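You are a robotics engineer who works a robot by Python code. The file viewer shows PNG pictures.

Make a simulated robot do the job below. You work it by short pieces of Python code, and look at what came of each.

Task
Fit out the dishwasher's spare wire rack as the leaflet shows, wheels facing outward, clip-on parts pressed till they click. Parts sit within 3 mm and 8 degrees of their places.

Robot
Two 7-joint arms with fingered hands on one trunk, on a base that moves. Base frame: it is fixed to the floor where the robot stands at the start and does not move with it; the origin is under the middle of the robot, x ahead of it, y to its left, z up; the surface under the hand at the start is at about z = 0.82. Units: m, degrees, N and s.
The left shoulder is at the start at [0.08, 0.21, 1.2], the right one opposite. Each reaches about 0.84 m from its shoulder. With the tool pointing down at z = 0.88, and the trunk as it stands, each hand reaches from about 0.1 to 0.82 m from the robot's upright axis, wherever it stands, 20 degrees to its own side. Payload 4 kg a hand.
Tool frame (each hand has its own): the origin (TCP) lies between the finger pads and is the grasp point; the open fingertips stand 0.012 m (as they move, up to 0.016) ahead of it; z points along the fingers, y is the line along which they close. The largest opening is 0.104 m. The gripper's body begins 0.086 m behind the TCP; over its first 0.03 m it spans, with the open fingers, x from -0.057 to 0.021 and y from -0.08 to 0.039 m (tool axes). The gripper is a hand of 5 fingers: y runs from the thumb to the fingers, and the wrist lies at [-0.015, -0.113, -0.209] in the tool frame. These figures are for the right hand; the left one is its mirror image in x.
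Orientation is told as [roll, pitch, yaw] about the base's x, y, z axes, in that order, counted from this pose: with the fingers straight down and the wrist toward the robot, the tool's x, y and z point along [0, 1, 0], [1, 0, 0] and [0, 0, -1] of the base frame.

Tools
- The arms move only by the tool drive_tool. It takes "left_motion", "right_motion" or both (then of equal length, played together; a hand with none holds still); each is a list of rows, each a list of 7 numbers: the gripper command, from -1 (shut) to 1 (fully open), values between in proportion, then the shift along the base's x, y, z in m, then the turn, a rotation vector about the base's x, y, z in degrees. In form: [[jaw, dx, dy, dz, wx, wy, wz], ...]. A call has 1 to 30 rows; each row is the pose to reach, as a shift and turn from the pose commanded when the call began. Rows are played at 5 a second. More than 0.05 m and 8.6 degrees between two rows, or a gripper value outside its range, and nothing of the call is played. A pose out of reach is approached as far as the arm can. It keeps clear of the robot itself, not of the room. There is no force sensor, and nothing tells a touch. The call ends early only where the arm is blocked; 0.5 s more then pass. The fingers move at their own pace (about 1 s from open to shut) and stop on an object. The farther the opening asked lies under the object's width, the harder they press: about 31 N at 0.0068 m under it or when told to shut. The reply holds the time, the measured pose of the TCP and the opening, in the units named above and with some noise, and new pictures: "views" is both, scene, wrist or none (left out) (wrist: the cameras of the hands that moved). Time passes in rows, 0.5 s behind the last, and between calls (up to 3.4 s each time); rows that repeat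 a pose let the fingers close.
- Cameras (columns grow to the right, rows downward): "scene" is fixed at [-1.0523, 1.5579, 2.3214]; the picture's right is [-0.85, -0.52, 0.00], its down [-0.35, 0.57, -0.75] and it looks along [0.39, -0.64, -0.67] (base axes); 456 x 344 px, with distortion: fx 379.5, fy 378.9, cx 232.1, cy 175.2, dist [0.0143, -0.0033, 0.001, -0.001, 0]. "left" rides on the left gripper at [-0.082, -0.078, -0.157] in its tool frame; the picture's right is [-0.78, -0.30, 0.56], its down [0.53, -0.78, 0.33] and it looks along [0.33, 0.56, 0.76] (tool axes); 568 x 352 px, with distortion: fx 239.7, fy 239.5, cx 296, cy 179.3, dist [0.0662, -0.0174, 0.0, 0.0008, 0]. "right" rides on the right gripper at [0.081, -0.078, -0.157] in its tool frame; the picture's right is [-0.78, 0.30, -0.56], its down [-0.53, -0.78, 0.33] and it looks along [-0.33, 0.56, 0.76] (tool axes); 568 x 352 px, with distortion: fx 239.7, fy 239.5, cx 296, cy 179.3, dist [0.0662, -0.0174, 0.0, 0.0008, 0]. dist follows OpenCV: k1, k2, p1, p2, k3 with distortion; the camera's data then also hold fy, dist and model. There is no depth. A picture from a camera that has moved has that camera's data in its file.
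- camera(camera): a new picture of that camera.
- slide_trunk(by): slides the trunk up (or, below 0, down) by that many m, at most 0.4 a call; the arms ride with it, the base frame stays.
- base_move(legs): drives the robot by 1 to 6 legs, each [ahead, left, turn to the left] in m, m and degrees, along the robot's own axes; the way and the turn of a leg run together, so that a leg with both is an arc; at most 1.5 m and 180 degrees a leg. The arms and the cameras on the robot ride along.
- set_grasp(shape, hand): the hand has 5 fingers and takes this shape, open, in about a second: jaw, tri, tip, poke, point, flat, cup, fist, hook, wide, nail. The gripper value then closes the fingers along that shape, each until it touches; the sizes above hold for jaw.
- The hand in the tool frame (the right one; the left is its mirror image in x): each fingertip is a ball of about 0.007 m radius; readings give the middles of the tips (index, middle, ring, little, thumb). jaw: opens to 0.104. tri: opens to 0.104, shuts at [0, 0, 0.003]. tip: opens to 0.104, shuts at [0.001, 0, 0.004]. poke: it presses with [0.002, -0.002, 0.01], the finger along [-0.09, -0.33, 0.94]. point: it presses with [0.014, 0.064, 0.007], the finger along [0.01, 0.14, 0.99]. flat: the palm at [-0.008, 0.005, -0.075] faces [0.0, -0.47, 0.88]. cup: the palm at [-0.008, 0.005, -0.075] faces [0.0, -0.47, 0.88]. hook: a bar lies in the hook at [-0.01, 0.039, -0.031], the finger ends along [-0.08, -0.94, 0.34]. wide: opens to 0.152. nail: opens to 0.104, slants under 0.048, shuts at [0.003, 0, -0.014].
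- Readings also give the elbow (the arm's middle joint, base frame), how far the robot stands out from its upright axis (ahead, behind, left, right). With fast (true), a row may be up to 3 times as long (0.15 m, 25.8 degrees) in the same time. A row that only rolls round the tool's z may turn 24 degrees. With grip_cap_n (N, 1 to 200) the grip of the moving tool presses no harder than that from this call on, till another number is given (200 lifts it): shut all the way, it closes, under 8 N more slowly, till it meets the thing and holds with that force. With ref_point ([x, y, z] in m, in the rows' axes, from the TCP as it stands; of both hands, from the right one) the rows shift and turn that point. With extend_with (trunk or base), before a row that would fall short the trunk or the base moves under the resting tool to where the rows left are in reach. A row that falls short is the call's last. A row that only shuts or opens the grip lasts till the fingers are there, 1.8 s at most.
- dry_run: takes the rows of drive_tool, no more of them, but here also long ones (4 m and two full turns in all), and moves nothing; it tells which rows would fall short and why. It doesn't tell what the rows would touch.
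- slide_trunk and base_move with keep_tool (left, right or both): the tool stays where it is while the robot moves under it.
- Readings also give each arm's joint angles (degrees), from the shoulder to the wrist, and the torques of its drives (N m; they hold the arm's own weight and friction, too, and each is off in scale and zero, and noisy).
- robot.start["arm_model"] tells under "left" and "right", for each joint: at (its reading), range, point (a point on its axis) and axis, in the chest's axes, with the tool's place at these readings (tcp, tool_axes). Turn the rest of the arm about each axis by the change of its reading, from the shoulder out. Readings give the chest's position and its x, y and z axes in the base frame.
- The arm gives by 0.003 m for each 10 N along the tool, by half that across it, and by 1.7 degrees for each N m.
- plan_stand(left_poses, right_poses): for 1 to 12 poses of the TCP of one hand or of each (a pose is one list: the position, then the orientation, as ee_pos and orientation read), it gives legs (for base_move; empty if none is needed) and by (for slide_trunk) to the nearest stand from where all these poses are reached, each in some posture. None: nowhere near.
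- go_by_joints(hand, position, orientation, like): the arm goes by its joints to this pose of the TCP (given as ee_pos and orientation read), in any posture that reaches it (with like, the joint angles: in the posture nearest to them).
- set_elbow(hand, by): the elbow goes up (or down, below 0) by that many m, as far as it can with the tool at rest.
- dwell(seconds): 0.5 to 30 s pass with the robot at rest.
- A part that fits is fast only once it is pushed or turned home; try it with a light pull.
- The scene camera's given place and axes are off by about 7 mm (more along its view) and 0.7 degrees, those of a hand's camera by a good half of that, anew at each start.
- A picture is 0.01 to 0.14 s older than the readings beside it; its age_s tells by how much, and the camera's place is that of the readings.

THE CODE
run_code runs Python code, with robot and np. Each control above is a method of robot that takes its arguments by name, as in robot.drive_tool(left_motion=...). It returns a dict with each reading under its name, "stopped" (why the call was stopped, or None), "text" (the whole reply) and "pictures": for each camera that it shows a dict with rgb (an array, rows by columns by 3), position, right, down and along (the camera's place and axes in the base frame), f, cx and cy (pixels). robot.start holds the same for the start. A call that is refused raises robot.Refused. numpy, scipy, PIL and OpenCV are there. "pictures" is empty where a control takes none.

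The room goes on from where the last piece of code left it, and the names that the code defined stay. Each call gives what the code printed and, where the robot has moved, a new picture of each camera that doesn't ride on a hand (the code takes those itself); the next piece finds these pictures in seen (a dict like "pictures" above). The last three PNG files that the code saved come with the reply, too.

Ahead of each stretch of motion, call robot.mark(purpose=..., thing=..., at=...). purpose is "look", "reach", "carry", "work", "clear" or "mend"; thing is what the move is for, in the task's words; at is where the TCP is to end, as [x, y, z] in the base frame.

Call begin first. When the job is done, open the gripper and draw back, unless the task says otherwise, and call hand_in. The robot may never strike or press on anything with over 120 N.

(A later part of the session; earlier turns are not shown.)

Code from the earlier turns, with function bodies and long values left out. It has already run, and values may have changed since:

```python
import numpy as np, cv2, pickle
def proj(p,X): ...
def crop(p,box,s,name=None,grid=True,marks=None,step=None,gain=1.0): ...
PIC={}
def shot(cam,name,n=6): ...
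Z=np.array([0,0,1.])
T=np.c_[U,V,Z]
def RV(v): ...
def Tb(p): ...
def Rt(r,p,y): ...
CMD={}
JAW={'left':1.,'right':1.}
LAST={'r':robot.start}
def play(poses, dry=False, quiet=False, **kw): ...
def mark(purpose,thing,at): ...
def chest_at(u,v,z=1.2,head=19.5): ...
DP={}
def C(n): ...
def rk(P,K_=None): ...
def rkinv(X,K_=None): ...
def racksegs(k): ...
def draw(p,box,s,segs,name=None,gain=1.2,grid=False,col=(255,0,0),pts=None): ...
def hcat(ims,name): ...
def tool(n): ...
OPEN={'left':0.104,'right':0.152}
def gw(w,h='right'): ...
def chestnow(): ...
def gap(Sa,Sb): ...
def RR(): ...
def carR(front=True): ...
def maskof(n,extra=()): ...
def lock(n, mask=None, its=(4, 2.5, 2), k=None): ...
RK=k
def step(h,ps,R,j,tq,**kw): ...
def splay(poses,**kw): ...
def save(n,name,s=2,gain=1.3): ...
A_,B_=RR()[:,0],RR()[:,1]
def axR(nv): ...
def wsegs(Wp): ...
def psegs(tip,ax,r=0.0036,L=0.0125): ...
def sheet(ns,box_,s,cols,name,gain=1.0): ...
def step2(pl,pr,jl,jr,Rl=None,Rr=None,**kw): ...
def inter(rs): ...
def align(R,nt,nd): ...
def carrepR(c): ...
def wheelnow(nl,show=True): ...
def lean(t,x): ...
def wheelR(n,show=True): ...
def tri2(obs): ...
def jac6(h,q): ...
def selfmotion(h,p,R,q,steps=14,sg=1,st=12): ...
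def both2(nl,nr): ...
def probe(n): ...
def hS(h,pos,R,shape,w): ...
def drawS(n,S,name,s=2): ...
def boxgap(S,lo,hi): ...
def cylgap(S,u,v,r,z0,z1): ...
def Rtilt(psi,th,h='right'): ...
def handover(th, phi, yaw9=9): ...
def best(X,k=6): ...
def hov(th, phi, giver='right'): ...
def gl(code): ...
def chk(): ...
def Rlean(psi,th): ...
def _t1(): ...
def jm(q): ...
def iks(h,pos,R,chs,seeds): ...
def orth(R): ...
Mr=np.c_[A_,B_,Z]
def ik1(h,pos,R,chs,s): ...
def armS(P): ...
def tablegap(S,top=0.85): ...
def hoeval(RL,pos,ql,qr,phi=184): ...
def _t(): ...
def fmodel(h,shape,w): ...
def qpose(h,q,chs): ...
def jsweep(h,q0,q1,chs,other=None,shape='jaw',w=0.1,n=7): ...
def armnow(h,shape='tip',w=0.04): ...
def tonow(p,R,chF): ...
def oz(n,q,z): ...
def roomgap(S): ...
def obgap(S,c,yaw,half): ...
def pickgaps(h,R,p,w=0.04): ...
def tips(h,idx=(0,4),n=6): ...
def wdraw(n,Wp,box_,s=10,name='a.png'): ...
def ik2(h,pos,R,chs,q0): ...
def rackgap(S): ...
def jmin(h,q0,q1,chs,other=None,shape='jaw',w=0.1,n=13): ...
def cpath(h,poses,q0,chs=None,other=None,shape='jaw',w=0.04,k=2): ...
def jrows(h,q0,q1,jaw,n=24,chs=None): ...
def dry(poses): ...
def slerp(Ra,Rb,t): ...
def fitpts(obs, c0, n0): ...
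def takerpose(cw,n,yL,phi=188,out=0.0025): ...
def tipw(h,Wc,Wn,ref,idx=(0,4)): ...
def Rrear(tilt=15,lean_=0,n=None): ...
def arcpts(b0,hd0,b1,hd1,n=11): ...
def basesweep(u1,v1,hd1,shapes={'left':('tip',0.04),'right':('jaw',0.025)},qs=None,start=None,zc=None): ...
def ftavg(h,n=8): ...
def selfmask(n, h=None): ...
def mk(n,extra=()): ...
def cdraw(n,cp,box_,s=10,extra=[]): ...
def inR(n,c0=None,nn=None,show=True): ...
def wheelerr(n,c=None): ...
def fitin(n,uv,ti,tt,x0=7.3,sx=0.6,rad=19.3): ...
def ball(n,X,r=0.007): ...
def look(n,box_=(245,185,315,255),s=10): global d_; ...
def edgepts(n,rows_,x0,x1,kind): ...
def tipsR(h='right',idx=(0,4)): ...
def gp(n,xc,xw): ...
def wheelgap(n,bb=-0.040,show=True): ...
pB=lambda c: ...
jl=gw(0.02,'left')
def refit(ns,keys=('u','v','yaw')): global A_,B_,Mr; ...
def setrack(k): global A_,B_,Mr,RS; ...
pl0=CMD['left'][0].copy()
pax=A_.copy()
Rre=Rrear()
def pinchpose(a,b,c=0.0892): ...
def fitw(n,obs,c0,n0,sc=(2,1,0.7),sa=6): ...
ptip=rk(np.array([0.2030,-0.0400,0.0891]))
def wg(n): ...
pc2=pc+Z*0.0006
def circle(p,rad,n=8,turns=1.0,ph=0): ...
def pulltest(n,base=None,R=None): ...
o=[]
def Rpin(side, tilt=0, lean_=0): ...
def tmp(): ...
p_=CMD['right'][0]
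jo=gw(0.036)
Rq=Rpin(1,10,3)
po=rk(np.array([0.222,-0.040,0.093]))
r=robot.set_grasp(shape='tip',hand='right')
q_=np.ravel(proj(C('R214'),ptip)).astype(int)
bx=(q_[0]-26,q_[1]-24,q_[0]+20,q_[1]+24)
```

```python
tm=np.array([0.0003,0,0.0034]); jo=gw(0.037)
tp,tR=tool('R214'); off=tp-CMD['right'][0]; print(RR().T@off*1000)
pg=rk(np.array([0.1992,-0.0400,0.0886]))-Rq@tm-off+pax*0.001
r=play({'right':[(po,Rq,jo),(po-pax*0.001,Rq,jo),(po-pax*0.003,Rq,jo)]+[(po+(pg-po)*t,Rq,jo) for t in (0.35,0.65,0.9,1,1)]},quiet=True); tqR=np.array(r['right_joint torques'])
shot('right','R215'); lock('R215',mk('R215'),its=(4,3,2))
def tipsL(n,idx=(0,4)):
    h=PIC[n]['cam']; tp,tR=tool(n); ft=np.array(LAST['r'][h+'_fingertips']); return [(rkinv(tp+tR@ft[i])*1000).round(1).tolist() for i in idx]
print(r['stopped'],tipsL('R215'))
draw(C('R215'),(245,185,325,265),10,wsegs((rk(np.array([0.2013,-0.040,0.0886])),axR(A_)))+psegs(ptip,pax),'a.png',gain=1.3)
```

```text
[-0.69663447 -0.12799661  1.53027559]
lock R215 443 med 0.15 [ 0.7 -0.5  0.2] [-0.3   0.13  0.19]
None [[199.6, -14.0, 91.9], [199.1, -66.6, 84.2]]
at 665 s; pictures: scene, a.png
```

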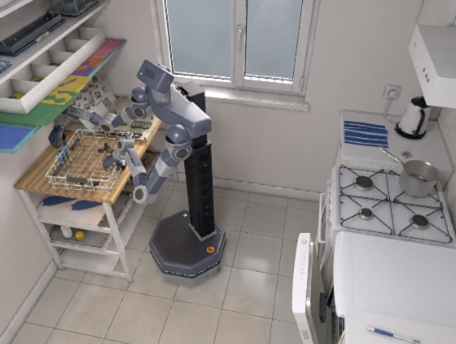

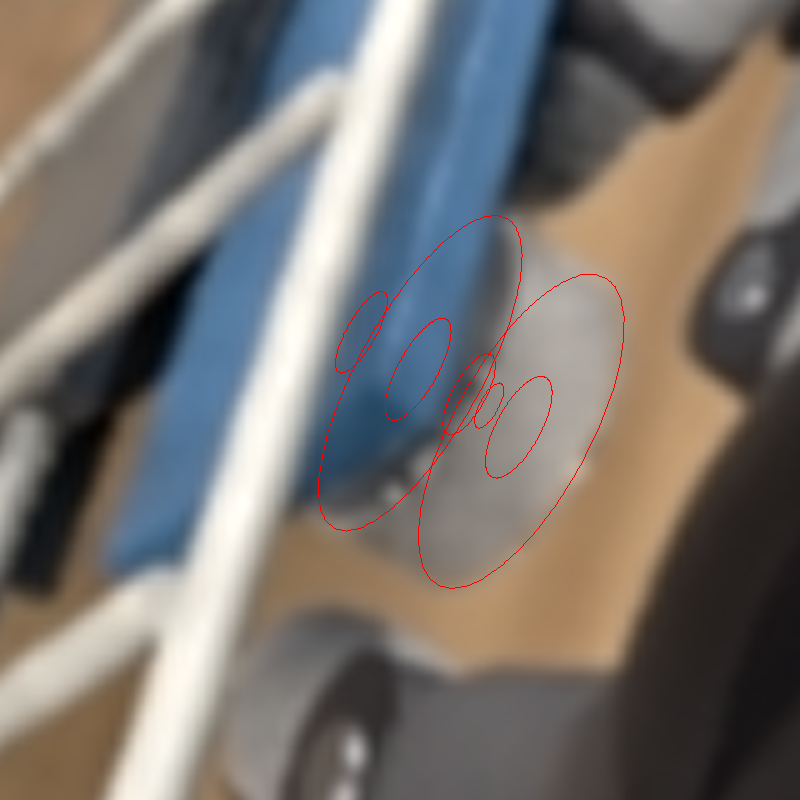

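```python
pg=pg-pax*0.0012; jcR=gw(0.014)
r=play({'right':[(pg,Rq,jo)]+[(pg,Rq,jcR)]*4},quiet=True,grip_cap_n=9)
shot('right','R216'); lock('R216',mk('R216'),its=(4,3,2)); print(r['right_grip_width'],tipsL('R216'))
r=step('right',[pg+pax*d for d in (0.002,0.006,0.012,0.020,0.026,0.028)],Rq,jcR,tqR)
shot('right','R217'); lock('R217',mk('R217'),its=(4,3,2)); print(r['right_fingertips'][0],r['right_fingertips'][4])
hcat([crop(C('R216'),(268,200,314,248),15,None,gain=1.3,step=2),crop(C('R217'),(268,200,314,248),15,None,gain=1.3,step=2)],'a.png')
```

```text
lock R216 445 med 0.15 [ 0.2 -0.3  0.1] [-0.34  0.08  0.29]
0.0236 [[196.7, -22.0, 90.9], [197.5, -60.2, 85.6]]
cmd [228.2 -40.5  90.4] act [228.  -40.8  91.5] F [ 0.5 -0.2 -0.7] w 0.0236 0.0214 None
lock R217 337 med 0.13 [-0.   1.  -0.4] [-0.24  0.17  0.24]
[0.0011, 0.0165, 0.0042] [0.0007, -0.0205, 0.0026]
at 669 s; pictures: scene, a.png
```

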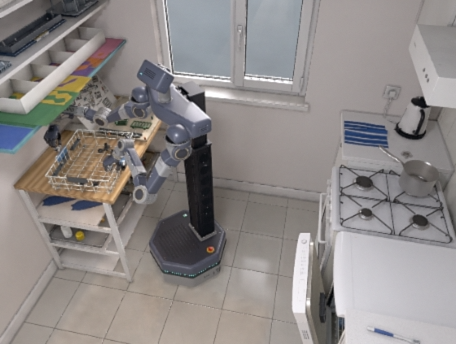

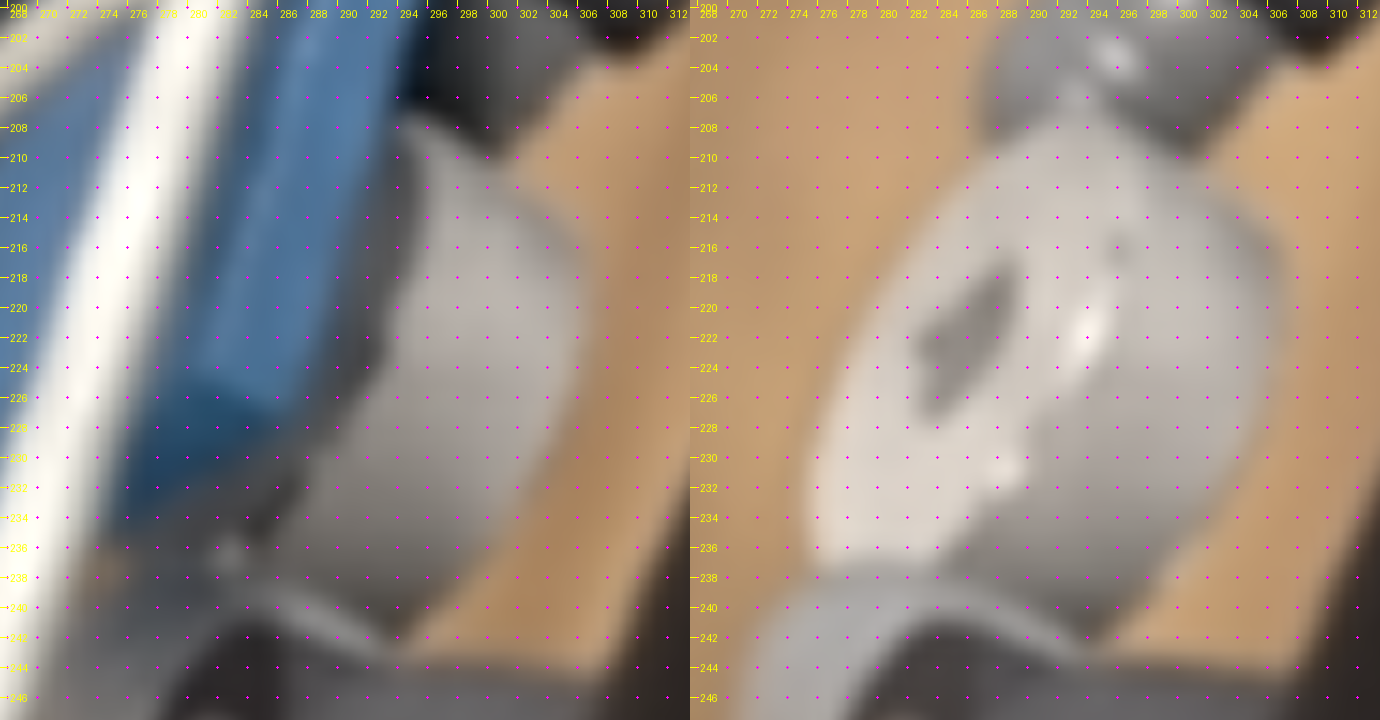

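```python
tp,tR=tool('R216'); c0=tR.T@(rk(np.array([0.2005,-0.040,0.0888]))-tp); print(c0*1000)
ob=[(0.01385,-0.005,[(287,209.5),(282,215),(277.5,223),(275.2,230),(275.3,236),(296.5,216),(294.8,221.5),(292,227),(288,233),(284,237.5)]),(0.01385,0.005,[(307.3,219),(306.3,225),(303.5,231.5),(299,238),(305.5,214.5)]),(0.00465,-0.005,[(288.7,217),(289.3,220),(287.3,224.5),(283.5,227.8),(282.2,222.5)])]
cR_,nR_=fitw('R217',ob,c0,Rq.T@A_,sc=(1.5,1,0.4))
tp,tR=tool('R217'); draw(C('R217'),(255,190,325,255),12,wsegs((tp+tR@cR_,axR(tR@nR_)))+psegs(ptip,pax),'a.png',gain=1.3)
def rot2(a,b):
    w=np.cross(a,b); s=np.linalg.norm(w); return np.eye(3) if s<1e-9 else RV(w/s*np.degrees(np.arctan2(s,a@b)))
for tl in (8,12,15):
    Q=Rpin(-1,tl,0); Rf=rot2(Q@nR_,-A_)@Q; p=rk(np.array([0.215,-0.04,0.0892]))-Rf@cR_
    q,e,P=ik2('right',p,Rf,chestnow(),[16,69,8,23,-51,-110,97]); print(tl,(Mr.T@Rf).round(2).tolist(),q.round(0),round(e,2))
```

```text
[-2.18771036 -0.07361961  2.75201258]
[-1.6 -0.5  2.7] [-0.999  0.044  0.028] axis in rack [ 0.996  0.051 -0.077] rms 0.62
8 [[1.0, -0.04, -0.03], [-0.05, -0.99, -0.14], [-0.02, 0.14, -0.99]] [  16.   68.    8.   25.  -51. -108.  103.] 0.0
12 [[1.0, -0.04, -0.03], [-0.05, -0.98, -0.21], [-0.02, 0.21, -0.98]] [  15.   69.    7.   20.  -53. -108.  106.] 0.0
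15 [[1.0, -0.04, -0.03], [-0.05, -0.96, -0.26], [-0.02, 0.26, -0.97]] [  15.   71.    6.   16.  -54. -108.  108.] 0.0
at 669 s; pictures: a.png
```

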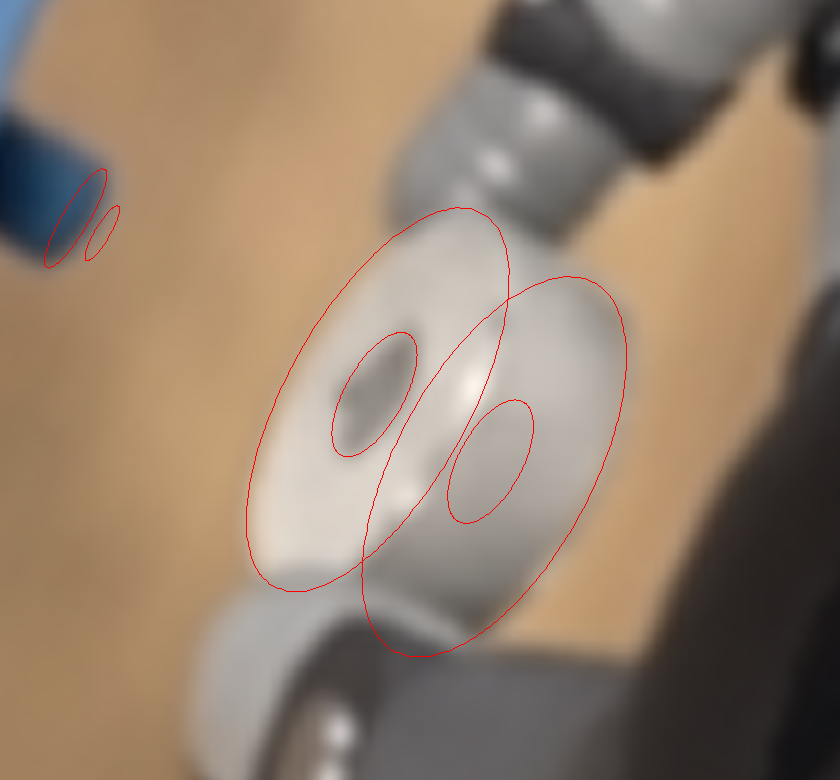

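```python
Q=Rpin(-1,10,0); Rf=RV(B_*2.0)@rot2(Q@nR_,-A_)@Q
pf_=rk(np.array([0.2125,-0.040,0.0892]))-Rf@cR_
def halfturn(pa,Ra,pb,Rb,sgn,n=25,up=0.022,out=0.004,jaw=None):
    Qa=RV(Z*sgn*180)@Ra; o=[]
    for t in np.linspace(0,1,n+1)[1:]:
        s=t+0.08*(3*t*t-2*t**3-t)
        R=RV(Z*sgn*180*(s-1))@slerp(Qa,Rb,s); b=np.sin(np.pi*min(1,t*1.0))**0.6
        o.append((pa+(pb-pa)*t**3+(Z*up+A_*out)*b,R,jaw))
    return o
prT=halfturn(CMD['right'][0],Rq,pf_+Z*0.003,Rf,-1,jaw=jcR)
print(dry({'right':prT})[:300])
def wiregap(S):
    P=np.array([rkinv(s[:3]) for s in S]); 
    d1=np.hypot(np.abs(P[:,0])-0.1765,P[:,2]-0.112)-0.0025
    d2=np.linalg.norm(np.maximum(np.abs(P-np.array([0.1855,0,0.0893]))-np.array([0.003,0.0573,0.0193]),0),axis=1)
    d3=np.linalg.norm(np.maximum(np.abs(P-np.array([0.194,0.04,0.089]))-np.array([0.007,0.014,0.014]),0),axis=1)
    return ((np.minimum(np.minimum(d1,d2),d3)-S[:,3]).min()*1000).round(1)
print([wiregap(hS('right',p_,R_,'tip',0.026)) for p_,R_,j_ in prT[::2]], wiregap(hS('right',pf_-pax*0.019,Rf,'tip',0.026)))
cpath('right',prT,LAST['r']['right_joint angles'],other=armnow('left','tip',0.02),shape='tip',w=0.026,k=1)
```

```text
right hand would fall short: row 25 (row 25: joint 4 at its end (1 is at the shoulder); short by 0.003 m and 165.0 degrees; another posture of the arm reaches the last pose; with extend_with the robot looks for a place from which the rows are in reach)
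right fingertips at the last pose, as now bent 
[np.float64(30.3), np.float64(25.1), np.float64(18.9), np.float64(13.7), np.float64(10.9), np.float64(9.4), np.float64(8.9), np.float64(9.2), np.float64(10.3), np.float64(12.1), np.float64(14.4), np.float64(17.3), np.float64(6.8)] 0.6
room,table,rack,other,jm,-e [ 0.08   0.047 -0.038  0.015  5.127 -0.002] [  18.   70.   -1.   20.  -43. -110.  105.]
at 669 s; pictures: scene
```

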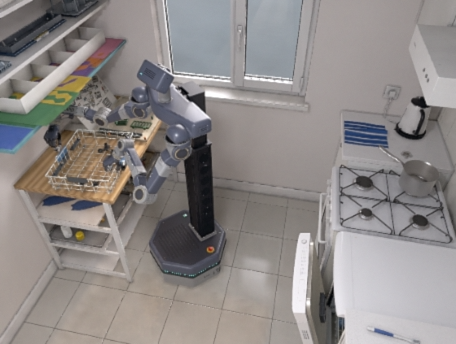

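```python
def tmp():
    SL=armnow('left','tip',0.02); q=np.array(LAST['r']['right_joint angles'])
    for i in range(3,25,3):
        q,e,P=ik2('right',prT[i][0],prT[i][1],chestnow(),q); S=np.r_[hS('right',prT[i][0],prT[i][1],'tip',.026),armS(P)]
        g,a,b=gap(S,SL); print(i,q.round(0),g,len(S)-a,len(SL)-b,Tb(S[a,:3]).round(2),Tb(SL[b,:3]).round(2),round(rackgap(S[-9:]),3))
tmp(); print(dry({'right':prT[:22]})[:200])
```

```text
3 [ 50.  52.  -5.  55.  48. -89. -62.] 0.074 3 13 [0.46 0.17 1.12] [0.44 0.3  1.05] 0.018
6 [ 47.  43.  -4.  73.  35. -81. -39.] 0.062 3 13 [0.45 0.17 1.11] [0.44 0.3  1.05] -0.017
9 [ 41.  37.  -4.  83.  15. -75. -14.] 0.047 2 13 [0.48 0.18 1.04] [0.44 0.3  1.05] -0.035
12 [ 34.  36.  -5.  86.  -9. -76.  14.] 0.034 2 13 [0.47 0.2  1.04] [0.44 0.3  1.05] -0.038
15 [ 27.  39.  -7.  80. -28. -84.  40.] 0.022 2 13 [0.48 0.21 1.04] [0.44 0.3  1.05] -0.028
18 [ 22.  47.  -7.  66. -40. -96.  62.] 0.014 2 13 [0.49 0.23 1.06] [0.44 0.3  1.05] -0.003
21 [  19.   57.   -5.   47.  -45. -105.   82.] 0.018 2 13 [0.51 0.25 1.08] [0.44 0.3  1.05] 0.036
24 [  18.   70.   -1.   20.  -43. -110.  105.] 0.044 2 13 [0.53 0.26 1.12] [0.44 0.3  1.05] 0.095
every row is in reach
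right fingertips at the last pose, as now bent (base frame): [[0.762, 0.566, 0.926], [0.736, 0.582, 0.985], [0.722, 0.574, 0.991], [0.712, 0.568, 0.996], [0.736, 0.592, 0.921]]
at 669 s; pictures: scene
```

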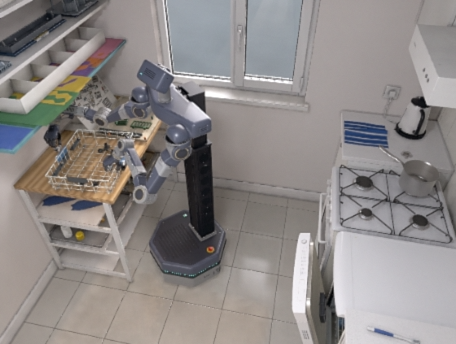

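```python
def halfturn(pa,Ra,pb,Rb,sgn,n=25,up=0.022,out=0.078,jaw=None):
    Qa=RV(Z*sgn*180)@Ra; o=[]
    for t in np.linspace(0,1,n+1)[1:]:
        s=t+0.08*(3*t*t-2*t**3-t)
        R=RV(Z*sgn*180*(s-1))@slerp(Qa,Rb,s); b=np.sin(np.pi*s)
        o.append((pa+(pb-pa)*s+Z*up*b**0.8+A_*out*b**1.3,R,jaw))
    return o
prT=halfturn(CMD['right'][0],Rq,pf_+Z*0.003,Rf,-1,jaw=jcR); tmp()
print(max(Tb(s[:3])[0]+s[3] for p_,R_,j_ in prT for s in hS('right',p_,R_,'tip',.026)), min(roomgap(hS('right',p_,R_,'tip',.026))['shelf'] for p_,R_,j_ in prT))
print([float(wiregap(hS('right',p_,R_,'tip',0.026))) for p_,R_,j_ in prT[::2]])
```

```text
3 [ 50.  57.  -6.  46.  49. -85. -65.] 0.079 3 13 [0.47 0.17 1.13] [0.44 0.3  1.05] 0.038
6 [ 47.  52.  -5.  58.  36. -75. -42.] 0.069 3 13 [0.46 0.17 1.12] [0.44 0.3  1.05] 0.014
9 [ 42.  48.  -5.  65.  17. -67. -15.] 0.057 2 13 [0.51 0.18 1.06] [0.44 0.3  1.05] 0.001
12 [ 35.  47.  -6.  67.  -7. -68.  15.] 0.043 2 13 [0.5  0.2  1.06] [0.44 0.3  1.05] -0.002
15 [ 29.  49.  -9.  63. -26. -78.  43.] 0.032 2 13 [0.5  0.21 1.06] [0.44 0.3  1.05] 0.006
18 [ 24.  54.  -9.  54. -37. -91.  65.] 0.026 2 13 [0.51 0.23 1.08] [0.44 0.3  1.05] 0.023
21 [  20.   60.   -7.   41.  -42. -103.   84.] 0.027 2 13 [0.52 0.24 1.09] [0.44 0.3  1.05] 0.05
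24 [  18.   70.   -3.   20.  -41. -110.  105.] 0.045 2 13 [0.53 0.26 1.12] [0.44 0.3  1.05] 0.095
1.0184383373282466 0.07874706726663909
[33.4, 40.0, 48.0, 56.7, 64.3, 69.0, 69.7, 65.8, 57.9, 47.0, 33.9, 19.4, 6.8]
at 669 s; pictures: none, as the robot has not moved
```

```python
prT=halfturn(CMD['right'][0],Rq,pf_+Z*0.003+A_*0.003,Rf,-1,up=0.045,jaw=jcR)
mark('mend','rear right wheel: turn it over',pf_)
r=splay({'right':prT[:22]},quiet=True); print(r['stopped'],r['right_joint angles'],r['right_grip_width'])
shot('right','R218'); lock('R218',mk('R218'),its=(4,3,2)); print(dry({'right':prT[22:]})[:150]); save('R218','a.png')
```

```text
None [21.8, 60.6, -11.3, 43.0, -38.5, -105.3, 83.3] 0.0237
lock R218 25 med 0.16 [-0.3 -1.3 -2.3] [ 0.12 -0.06 -0.03]
every row is in reach
right fingertips at the last pose, as now bent (base frame): [[0.753, 0.56, 0.916], [0.737, 0.586, 0.974], [0.72, 0.582, 0.981],
at 675 s; pictures: scene, a.png
```

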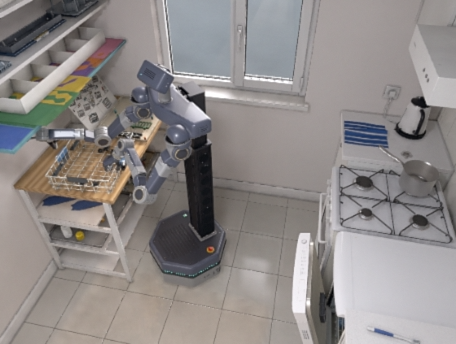

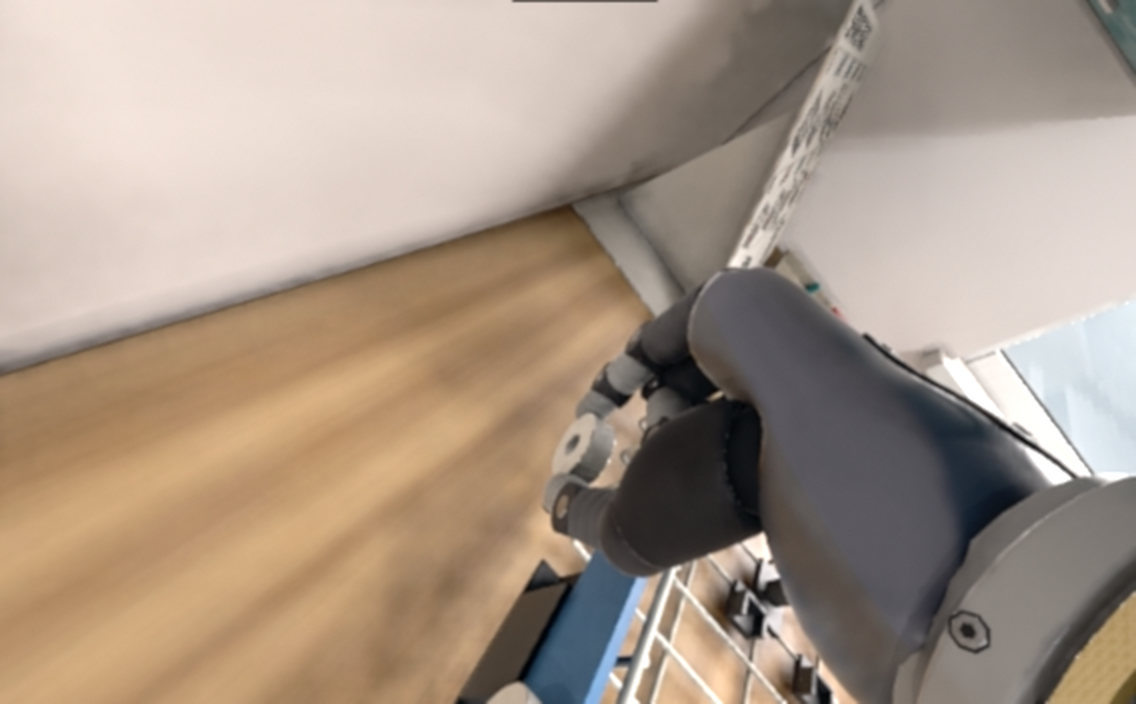

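```python
r=splay({'right':prT[22:]+[prT[-1]]}); tqR=np.array(r['right_joint torques'])
shot('right','R219'); DP['R219']=np.array([0,0,0,-0.28,0.1,0.2])*0; 
ptip=rk(np.array([0.2015,-0.0400,0.0892])); 
def wheelerr2(n):
    tp,tR=tool(n); d=tp+tR@(cR_+nR_*0.005)-ptip
    print('face centre - pin tip',(RR().T@d*1000).round(1),'axis',(RR().T@tR@-nR_).round(3)); return d
d_=wheelerr2('R219'); tp,tR=tool('R219')
def rsegsW(): return [(rk(np.array(s[0])),rk(np.array(s[1]))) for s in racksegs(RK)]
print(np.shape(racksegs(RK)))
carE=(rk(np.array([0.1856,-0.0003,0.0892])),carR(False))
hcat([cdraw('R219',carE,(200,170,420,352),4,wsegs((tp+tR@cR_,axR(tR@nR_)))),crop(C('R219'),(200,170,420,352),4,None,gain=1.2,grid=False)],'a.png')
```

```text
t 676.1 stopped None base [0.0609, 0.3111, 64.5] chest [0.0652, 0.3133, 1.2027]
  right uvz [0.8954 0.2946 0.9167] ori [ -3.3 -10.  -85.9] err [-0.6 -1.   1.5] [0.1 0.1 0. ] w 0.0237 elb [0.616 0.296 1.078] 
    q [19.1, 69.3, -5.8, 22.3, -38.5, -110.9, 104.4] tq [0.83, 18.52, -1.95, 3.98, -1.06, -0.36, 0.17]
face centre - pin tip [ 7.6 -0.7  4.8] axis [ 0.999 -0.002 -0.034]
(64, 2, 3)
at 676 s; pictures: scene, a.png
```

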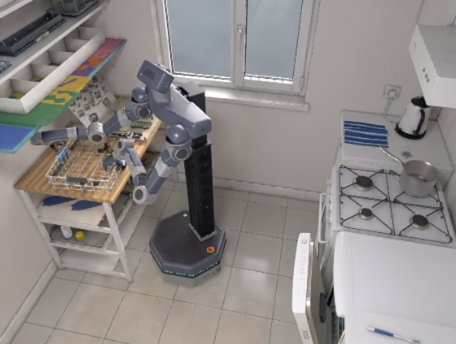

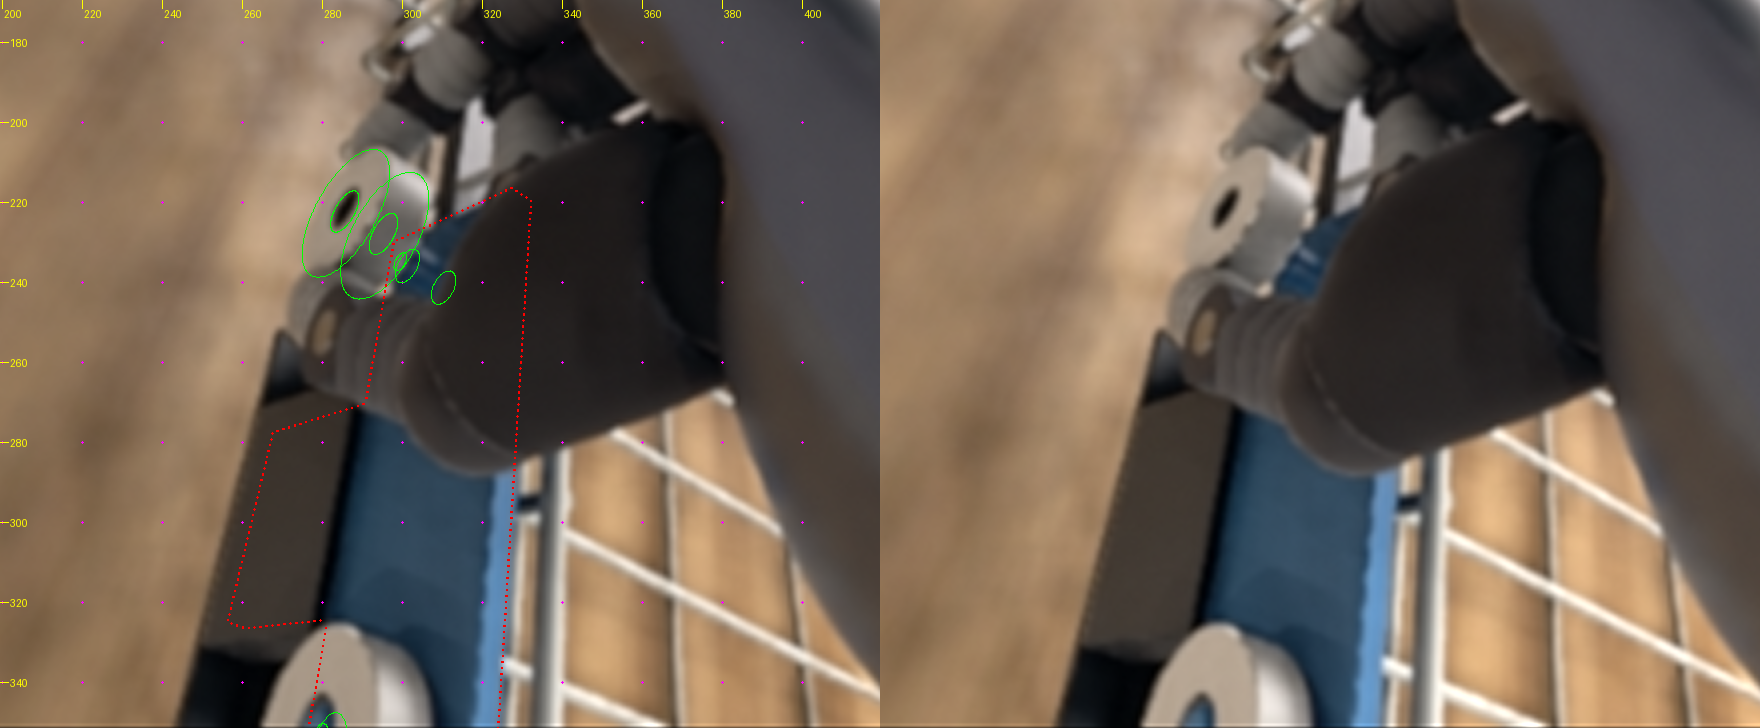

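```python
def mk2(n):
    m=maskof(n).copy(); m[185:262,268:315]=1; return m
lock('R219',mk2('R219'),its=(3,2,2)); d_=wheelerr2('R219')
pc=CMD['right'][0]-d_+pax*0.004
mark('carry','rear right wheel, turned over, onto its pin',pc-pax*0.018)
r=step('right',[pc+pax*0.002+Z*0.001,pc,pc],Rf,jcR,tqR)
def look2(n,box_=(268,200,322,252),s=14):
    global d_
    shot('right',n); lock(n,mk2(n),its=(3,2,2)); d_=wheelerr2(n); tp,tR=tool(n)
    hcat([draw(C(n),box_,s,wsegs((tp+tR@cR_,axR(tR@nR_)))+psegs(ptip,pax),None,gain=1.6),crop(C(n),box_,s,None,gain=1.6,grid=False)],'a.png')
look2('R220')
```

```text
lock R219 27 med 0.08 [ 1.1  0.2 -1.7] [0.08 0.23 0.13]
face centre - pin tip [ 8.7 -0.5  3.1] axis [ 0.999  0.    -0.037]
cmd [212.6 -39.6  91.7] act [211.8 -40.8  93.6] F [-0.2  0.1  0.2] w 0.0237 0.0208 None
lock R220 30 med 0.1 [ 0.2  0.4 -2.6] [0.13 0.24 0.17]
face centre - pin tip [ 3.7 -0.3 -0.6] axis [ 0.999  0.002 -0.038]
at 678 s; pictures: scene, a.png
```

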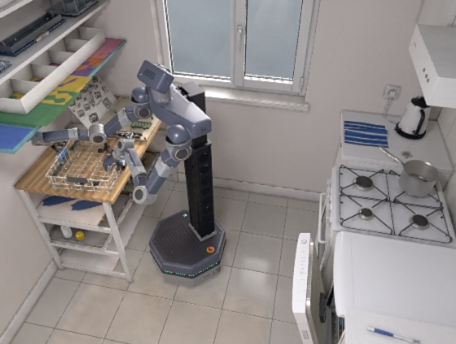

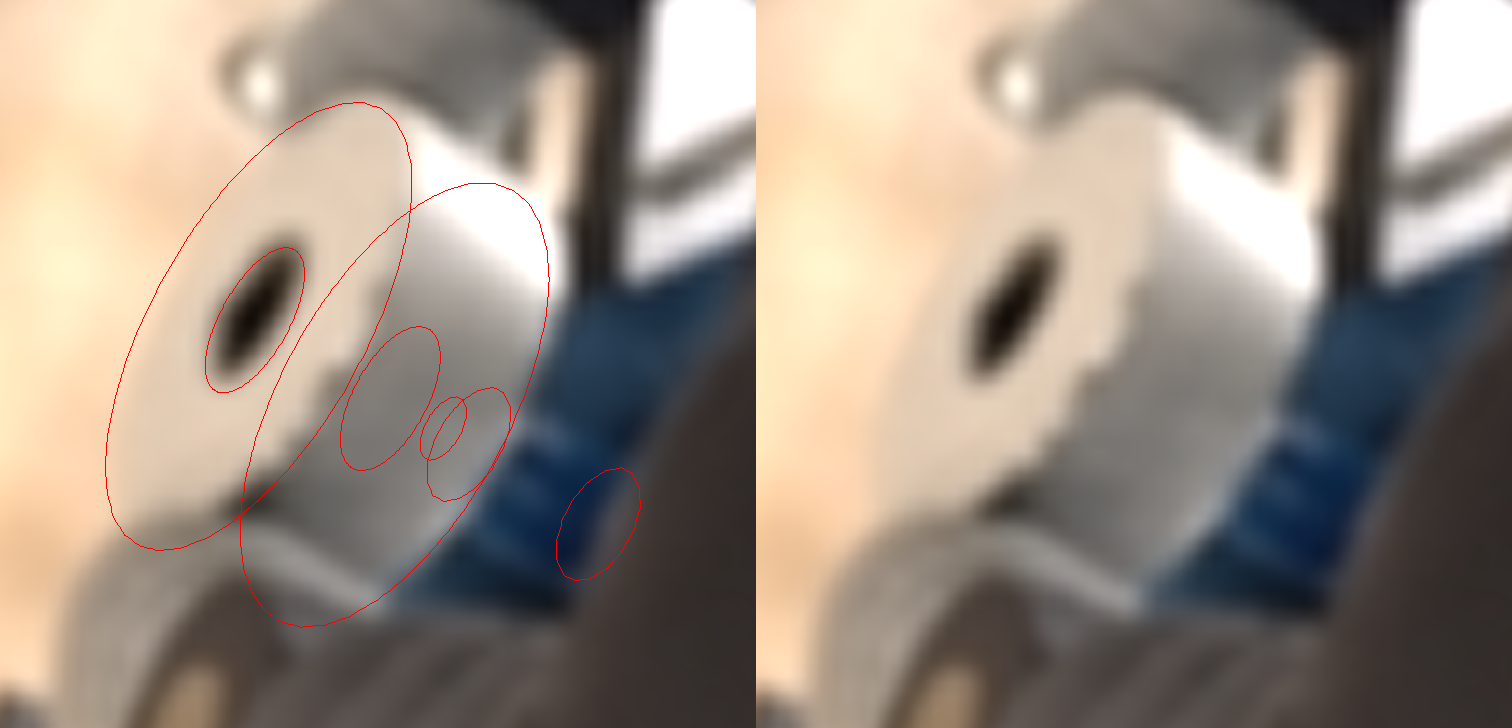

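```python
pc=pc-Z*0.0003+B_*0.0003
r=step('right',[pc-pax*d for d in (0.002,0.004,0.006,0.0075,0.0075)],Rf,jcR,tqR)
look2('R221')
```

```text
cmd [205.1 -39.3  91.4] act [202.8 -38.3  93.5] F [-0.1  0.2  0.8] w 0.0251 0.0224 None
lock R221 37 med 0.08 [ 0.9 -0.9 -2.1] [0.1  0.15 0.14]
face centre - pin tip [-4.7  0.9 -0.2] axis [ 0.999  0.001 -0.037]
at 679 s; pictures: scene, a.png
```

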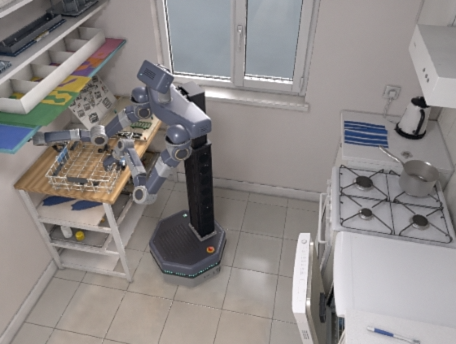

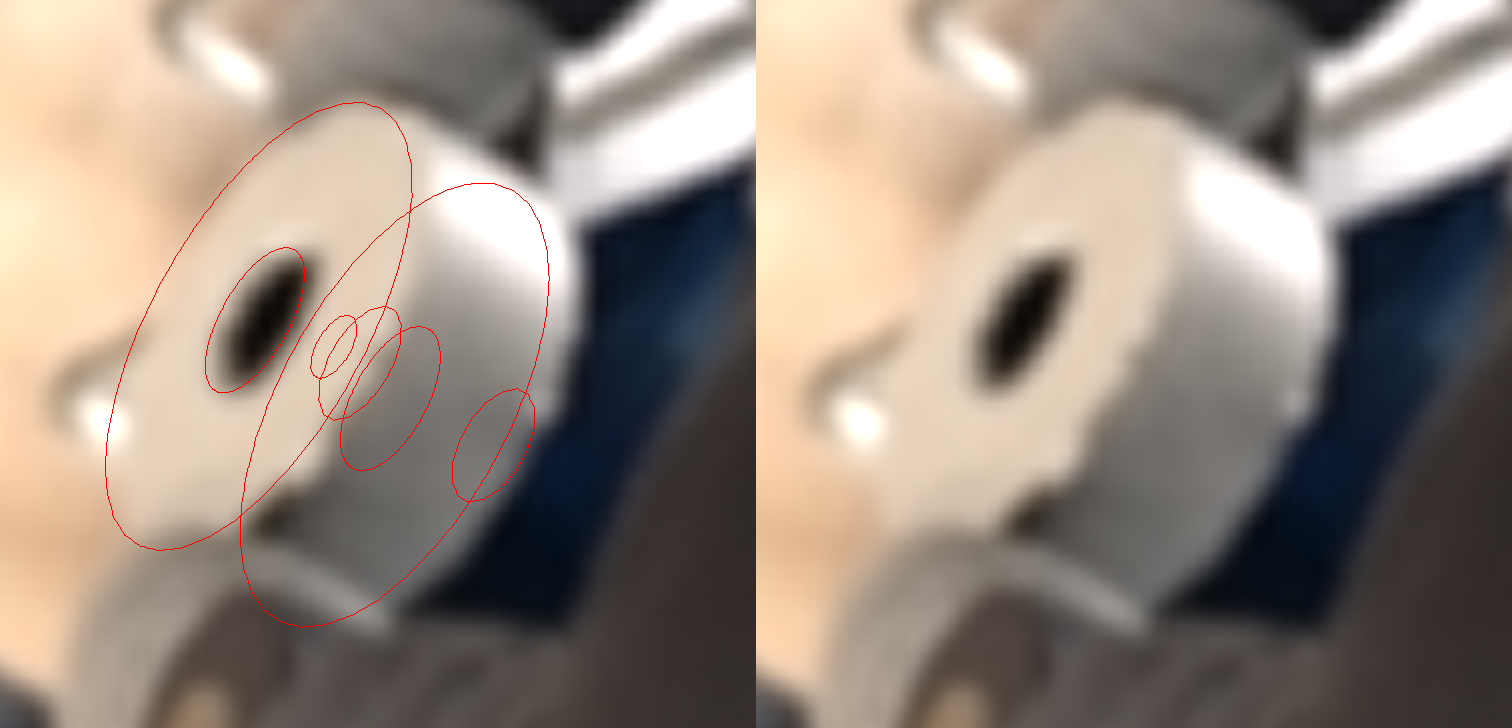

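```python
mark('work','rear right wheel: press till it clicks',pc-pax*0.024)
pc=pc-B_*0.0005; tqR=np.array(r['right_joint torques'])
r=step('right',[pc-pax*d for d in (0.0095,0.0115,0.0135,0.0135)],Rf,jcR,tqR); shot('right','R222')
r=step('right',[pc-pax*d for d in (0.015,0.0165,0.0165)],Rf,jcR,tqR); shot('right','R223')
r=step2([pl0+A_*0.010]*3,[pc-pax*d for d in (0.018,0.0195,0.0195)],jl,jcR); shot('right','R224')
sheet(['R222','R223','R224'],(268,200,322,252),10,3,'a.png',gain=1.4)
```

```text
cmd [199.1 -39.8  91.4] act [197.4 -39.1  91.9] F [ 0.2  0.3 -0.5] w 0.0232 0.0213 None
cmd [196.1 -39.8  91.4] act [195.7 -40.4  92.5] F [0.7 0.7 0. ] w 0.0231 0.0216 None
left cmd [-151.    96.6   73. ] act [-154.3   97.8   74.2] F [-0.9  0.3 -2. ] w 0.0217 None
right cmd [193.1 -39.8  91.4] act [192.8 -41.7  93.1] F [2.5 0.9 1.6] w 0.0233 None
at 682 s; pictures: scene, a.png
```

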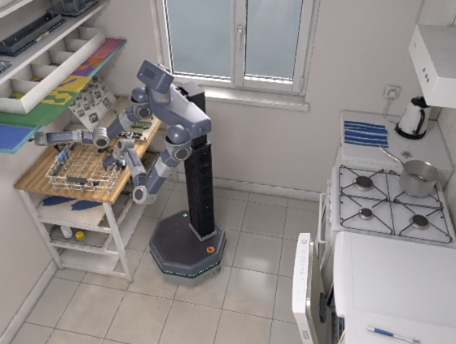

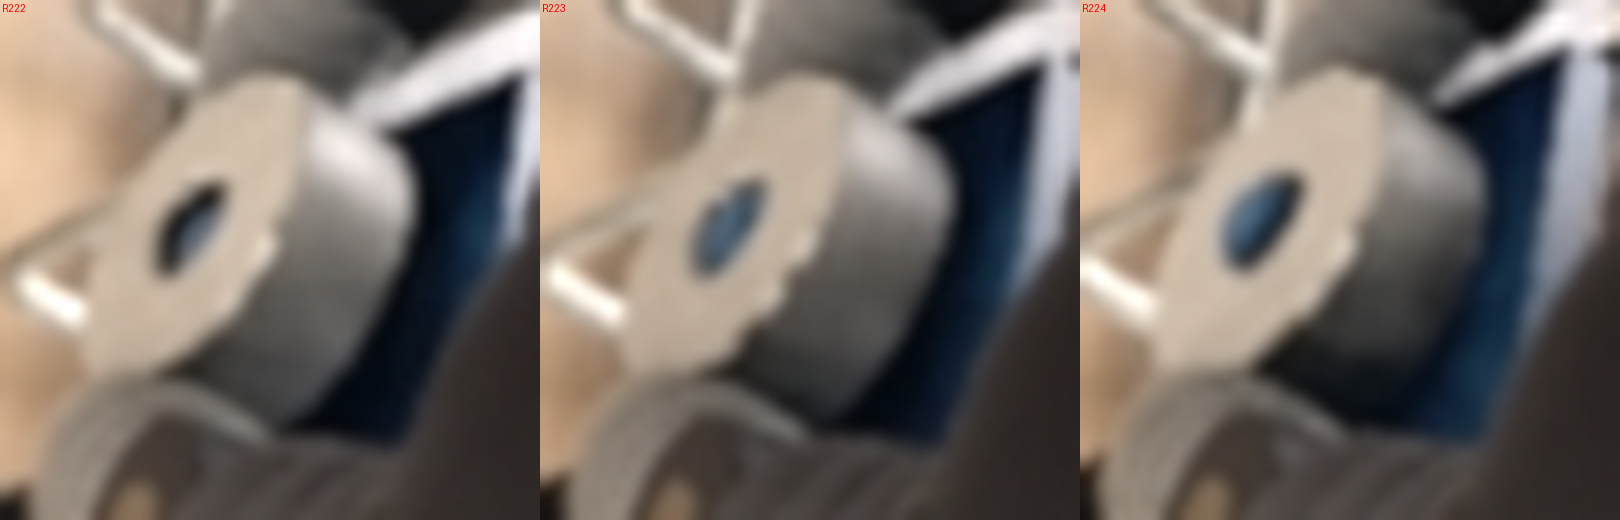

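```python
r=step2([pl0+A_*d for d in (0.011,0.012,0.013,0.013)],[pc-pax*d for d in (0.021,0.0225,0.024,0.024)],jl,jcR); shot('right','R225')
r=step2([pl0+A_*d for d in (0.014,0.015,0.015)],[pc-pax*d for d in (0.026,0.028,0.028)],jl,jcR); shot('right','R226')
mark('work','rear right wheel: light pull test',pc-pax*0.009)
r=step2([pl0+A_*d for d in (0.013,0.011,0.009,0.009,0.009,0.009)],[pc-pax*d for d in (0.024,0.020,0.016,0.013,0.011,0.011)],jl,jcR); shot('right','R227')
sheet(['R225','R226','R227'],(268,200,322,252),10,3,'a.png',gain=1.4)
```

```text
left cmd [-148.    96.6   73. ] act [-151.8   97.5   73.5] F [-5.3  0.7 -2.1] w 0.0217 None
right cmd [188.6 -39.8  91.4] act [192.1 -41.   93. ] F [9.5 0.1 1. ] w 0.0233 None
left cmd [-146.    96.6   73. ] act [-151.2   97.    73.4] F [-9.5  0.7 -1.1] w 0.0227 None
right cmd [184.6 -39.8  91.4] act [190.8 -41.4  93.8] F [14.9 -0.   1.4] w 0.0232 None
left cmd [-152.    96.6   73. ] act [-154.3   97.8   73.3] F [ 0.2 -0.2 -4.6] w 0.0205 None
right cmd [201.6 -39.8  91.4] act [200.  -40.6  92. ] F [-0.   0.6  0.4] w 0.0218 None
at 685 s; pictures: scene, a.png
```

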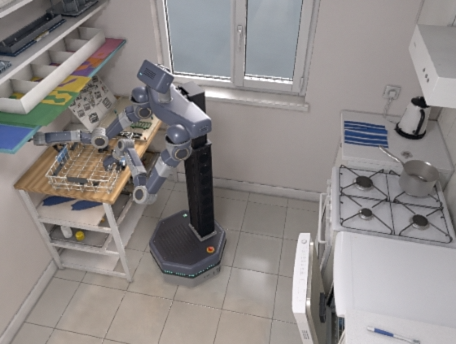

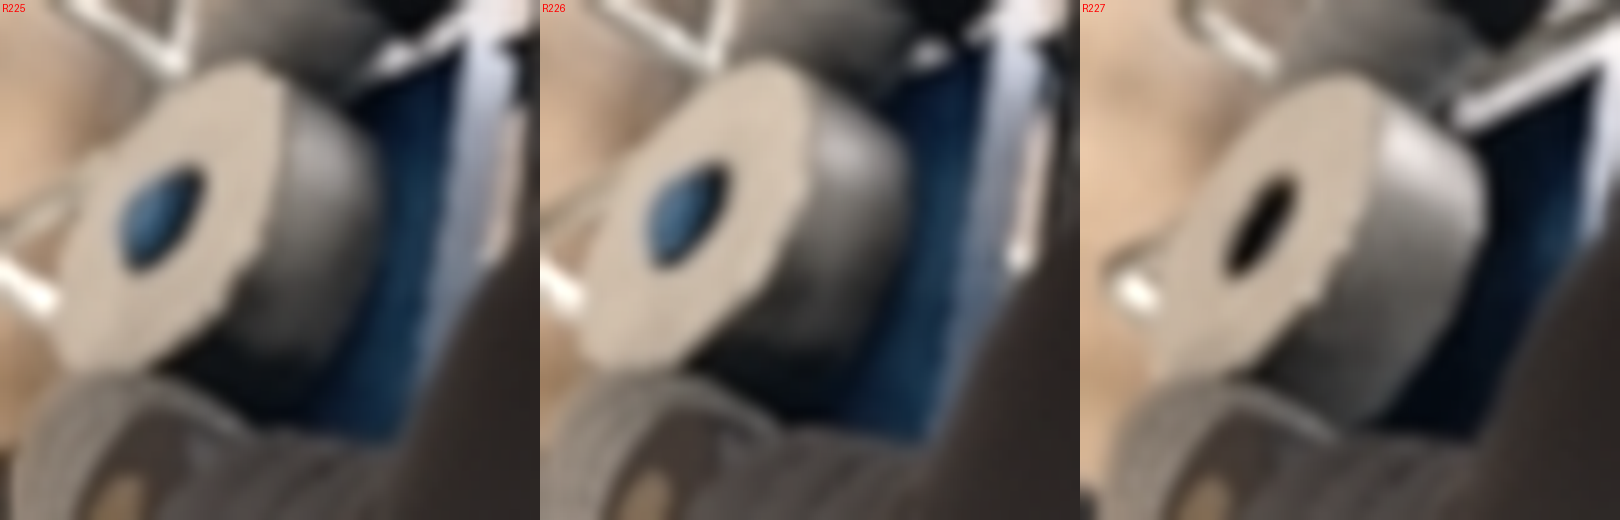

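```python
mark('work','rear right wheel: press till it clicks',pc-pax*0.012)
jo=gw(0.034); jt=gw(0.020)
tp,tR=tool('R223'); offR=np.array([0,0,0.0008])-pax*0.0008   # actual minus commanded, typical here
th_=np.array([0.0005,-0.0175,0.0027])
def thumbat(a,b,c): return rk(np.array([a,b,c]))-Rf@th_-offR
print((rkinv(thumbat(0.208,-0.0495,0.091))*1000).round(1))
pS0=thumbat(0.209,-0.0492,0.0925)
rr=[(pc-pax*0.015,Rf,jcR),(pc-pax*0.0185,Rf,jcR),(pc-pax*0.0185,Rf,jcR),(pc-pax*0.018,Rf,jo),(pc-pax*0.017,Rf,jo),(pc-pax*0.010,Rf,jo),(pc-pax*0.003,Rf,jo),((pc-pax*0.003+pS0)/2+Z*0.002,Rf,jt),(pS0,Rf,jt),(pS0,Rf,jt)]
print([float(wiregap(hS('right',p_,Rf,'tip',0.02))) for p_ in (pS0,thumbat(0.200,-0.0492,0.0925),thumbat(0.2,-0.04,0.0985),thumbat(0.2,-0.031,0.0925))])
r=splay({'right':rr},quiet=True,grip_cap_n=40); print(r['stopped'],tipsR()); tqR=np.array(r['right_joint torques'])
shot('right','R228'); crop(C('R228'),(258,195,338,275),9,'a.png',gain=1.4,grid=False)
```

```text
[207.8 -66.2  96. ]
[7.4, 5.1, 5.4, 5.1]
None [[208.2, -71.2, 98.5], [209.2, -55.9, 95.9]]
at 689 s; pictures: scene, a.png
```

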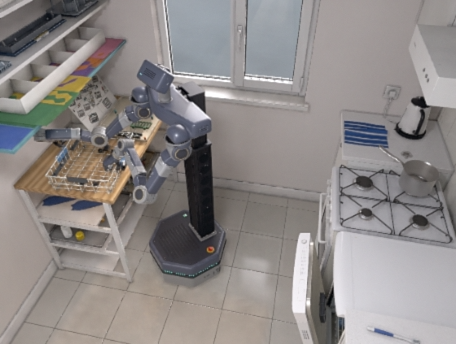

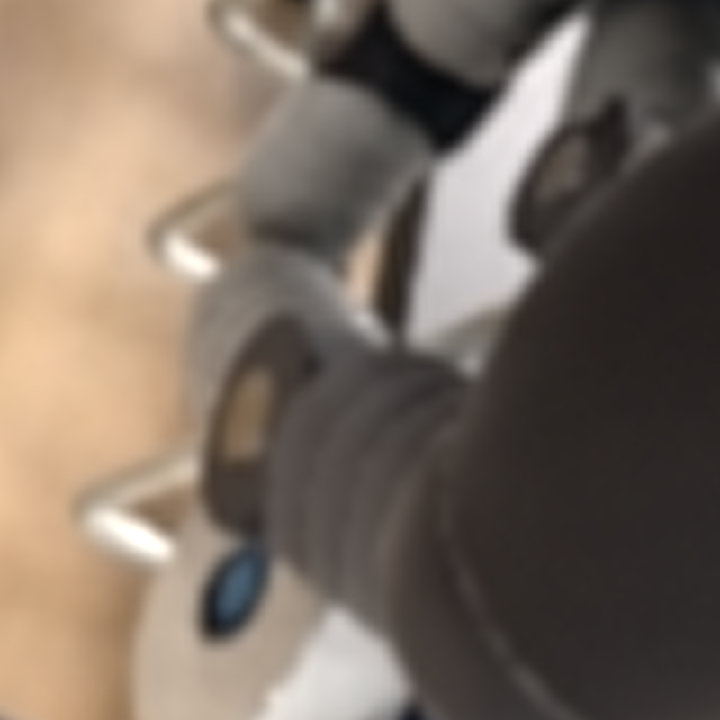

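```python
print(jt,JAW,r['right_grip_width'],r['right_fingertips'],OPEN); print(r['text'][:1500])
```

```text
-0.6153846153846154 {'left': -0.6153846153846154, 'right': -0.6153846153846154} 0.0199 [[0.001, 0.0064, 0.0011], [-0.009, -0.0033, -0.0489], [-0.025, -0.0067, -0.0572], [-0.0359, -0.0085, -0.064], [0.0013, -0.0092, 0.0009]] {'left': 0.104, 'right': 0.104}
time_s: 688.8
left_ee_pos: [0.3522, 0.5396, 0.895]
left_orientation: [-0.1, -0.1, 24.4]
left_grip_width: 0.0217
left_shape: tip
left_fingertips: [[-0.0006, 0.0173, 0.0038], [0.0096, -0.0044, -0.0469], [0.0249, -0.0073, -0.0553], [0.036, -0.0076, -0.0621], [0.0, -0.0179, 0.0026]]
left_joint angles: [-9.6, 43.3, -70.2, 101.6, 15.2, -87.7, 47.9]
left_joint torques: [-2.08, 11.92, 4.08, 3.07, -1.0, 0.45, 0.11]
left_elbow: [0.0077, 0.6466, 0.9812]
right_ee_pos: [0.7484, 0.552, 0.9192]
right_orientation: [-3.3, -10.0, -66.5]
right_grip_width: 0.0199
right_shape: tip
right_fingertips: [[0.001, 0.0064, 0.0011], [-0.009, -0.0033, -0.0489], [-0.025, -0.0067, -0.0572], [-0.0359, -0.0085, -0.064], [0.0013, -0.0092, 0.0009]]
right_joint angles: [18.8, 64.1, 4.0, 32.6, -49.9, -111.6, 97.3]
right_joint torques: [0.54, 17.87, -2.27, 3.2, -1.18, -0.29, 0.25]
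right_elbow: [0.4701, 0.48, 1.0533]
right joints allow a turn about the tool's z of: [10.0, -200.0]
trunk travel left (down, up): [-0.577, 0.263]
robot x, y, heading: [0.0609, 0.3111, 64.5]
stands out: [0.664, 0.27, 0.283, 0.55]
chest position: [0.066, 0.3127, 1.2021]
chest axes: [[0.4288, 0.9034, -0.0027], [-0.9034, 0.4288, 0.001], [0.0021, 0.002, 1.0]]
at 689 s; pictures: none, as the robot has not moved
```

```python
p_=CMD['right'][0]
r=play({'right':[(p_,Rf,-1)]*2},quiet=True,grip_cap_n=15); t_=tips('right',n=8); print(tipsR())
thw=t_[1]-p_   # thumb tip relative to the commanded TCP
def thumbat(a,b,c): return rk(np.array([a,b,c+0.001]))-thw
mark('work','rear right wheel: press till it clicks',thumbat(0.195,-0.0485,0.093))
r=step2([pl0+A_*d for d in (0.009,0.010,0.011,0.012,0.013,0.013)],[thumbat(a,-0.0482,0.0935) for a in (0.209,0.206,0.203,0.200,0.197,0.197)],jl,-1); print(tipsR())
shot('right','R229'); crop(C('R229'),(258,195,338,275),9,'a.png',gain=1.4,grid=False)
```

```text
[[211.4, -70.7, 95.4], [206.4, -61.9, 95.7]]
left cmd [-148.    96.6   73. ] act [-151.9   99.4   73.6] F [-4.3 -0.2 -1.5] w 0.0229 None
right cmd [199.4 -52.3  96.2] act [202.  -52.3  99.5] F [7.3 0.3 2.6] w 0.0001 None
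[[204.9, -58.3, 97.4], [204.4, -49.2, 95.2]]
at 692 s; pictures: scene, a.png
```

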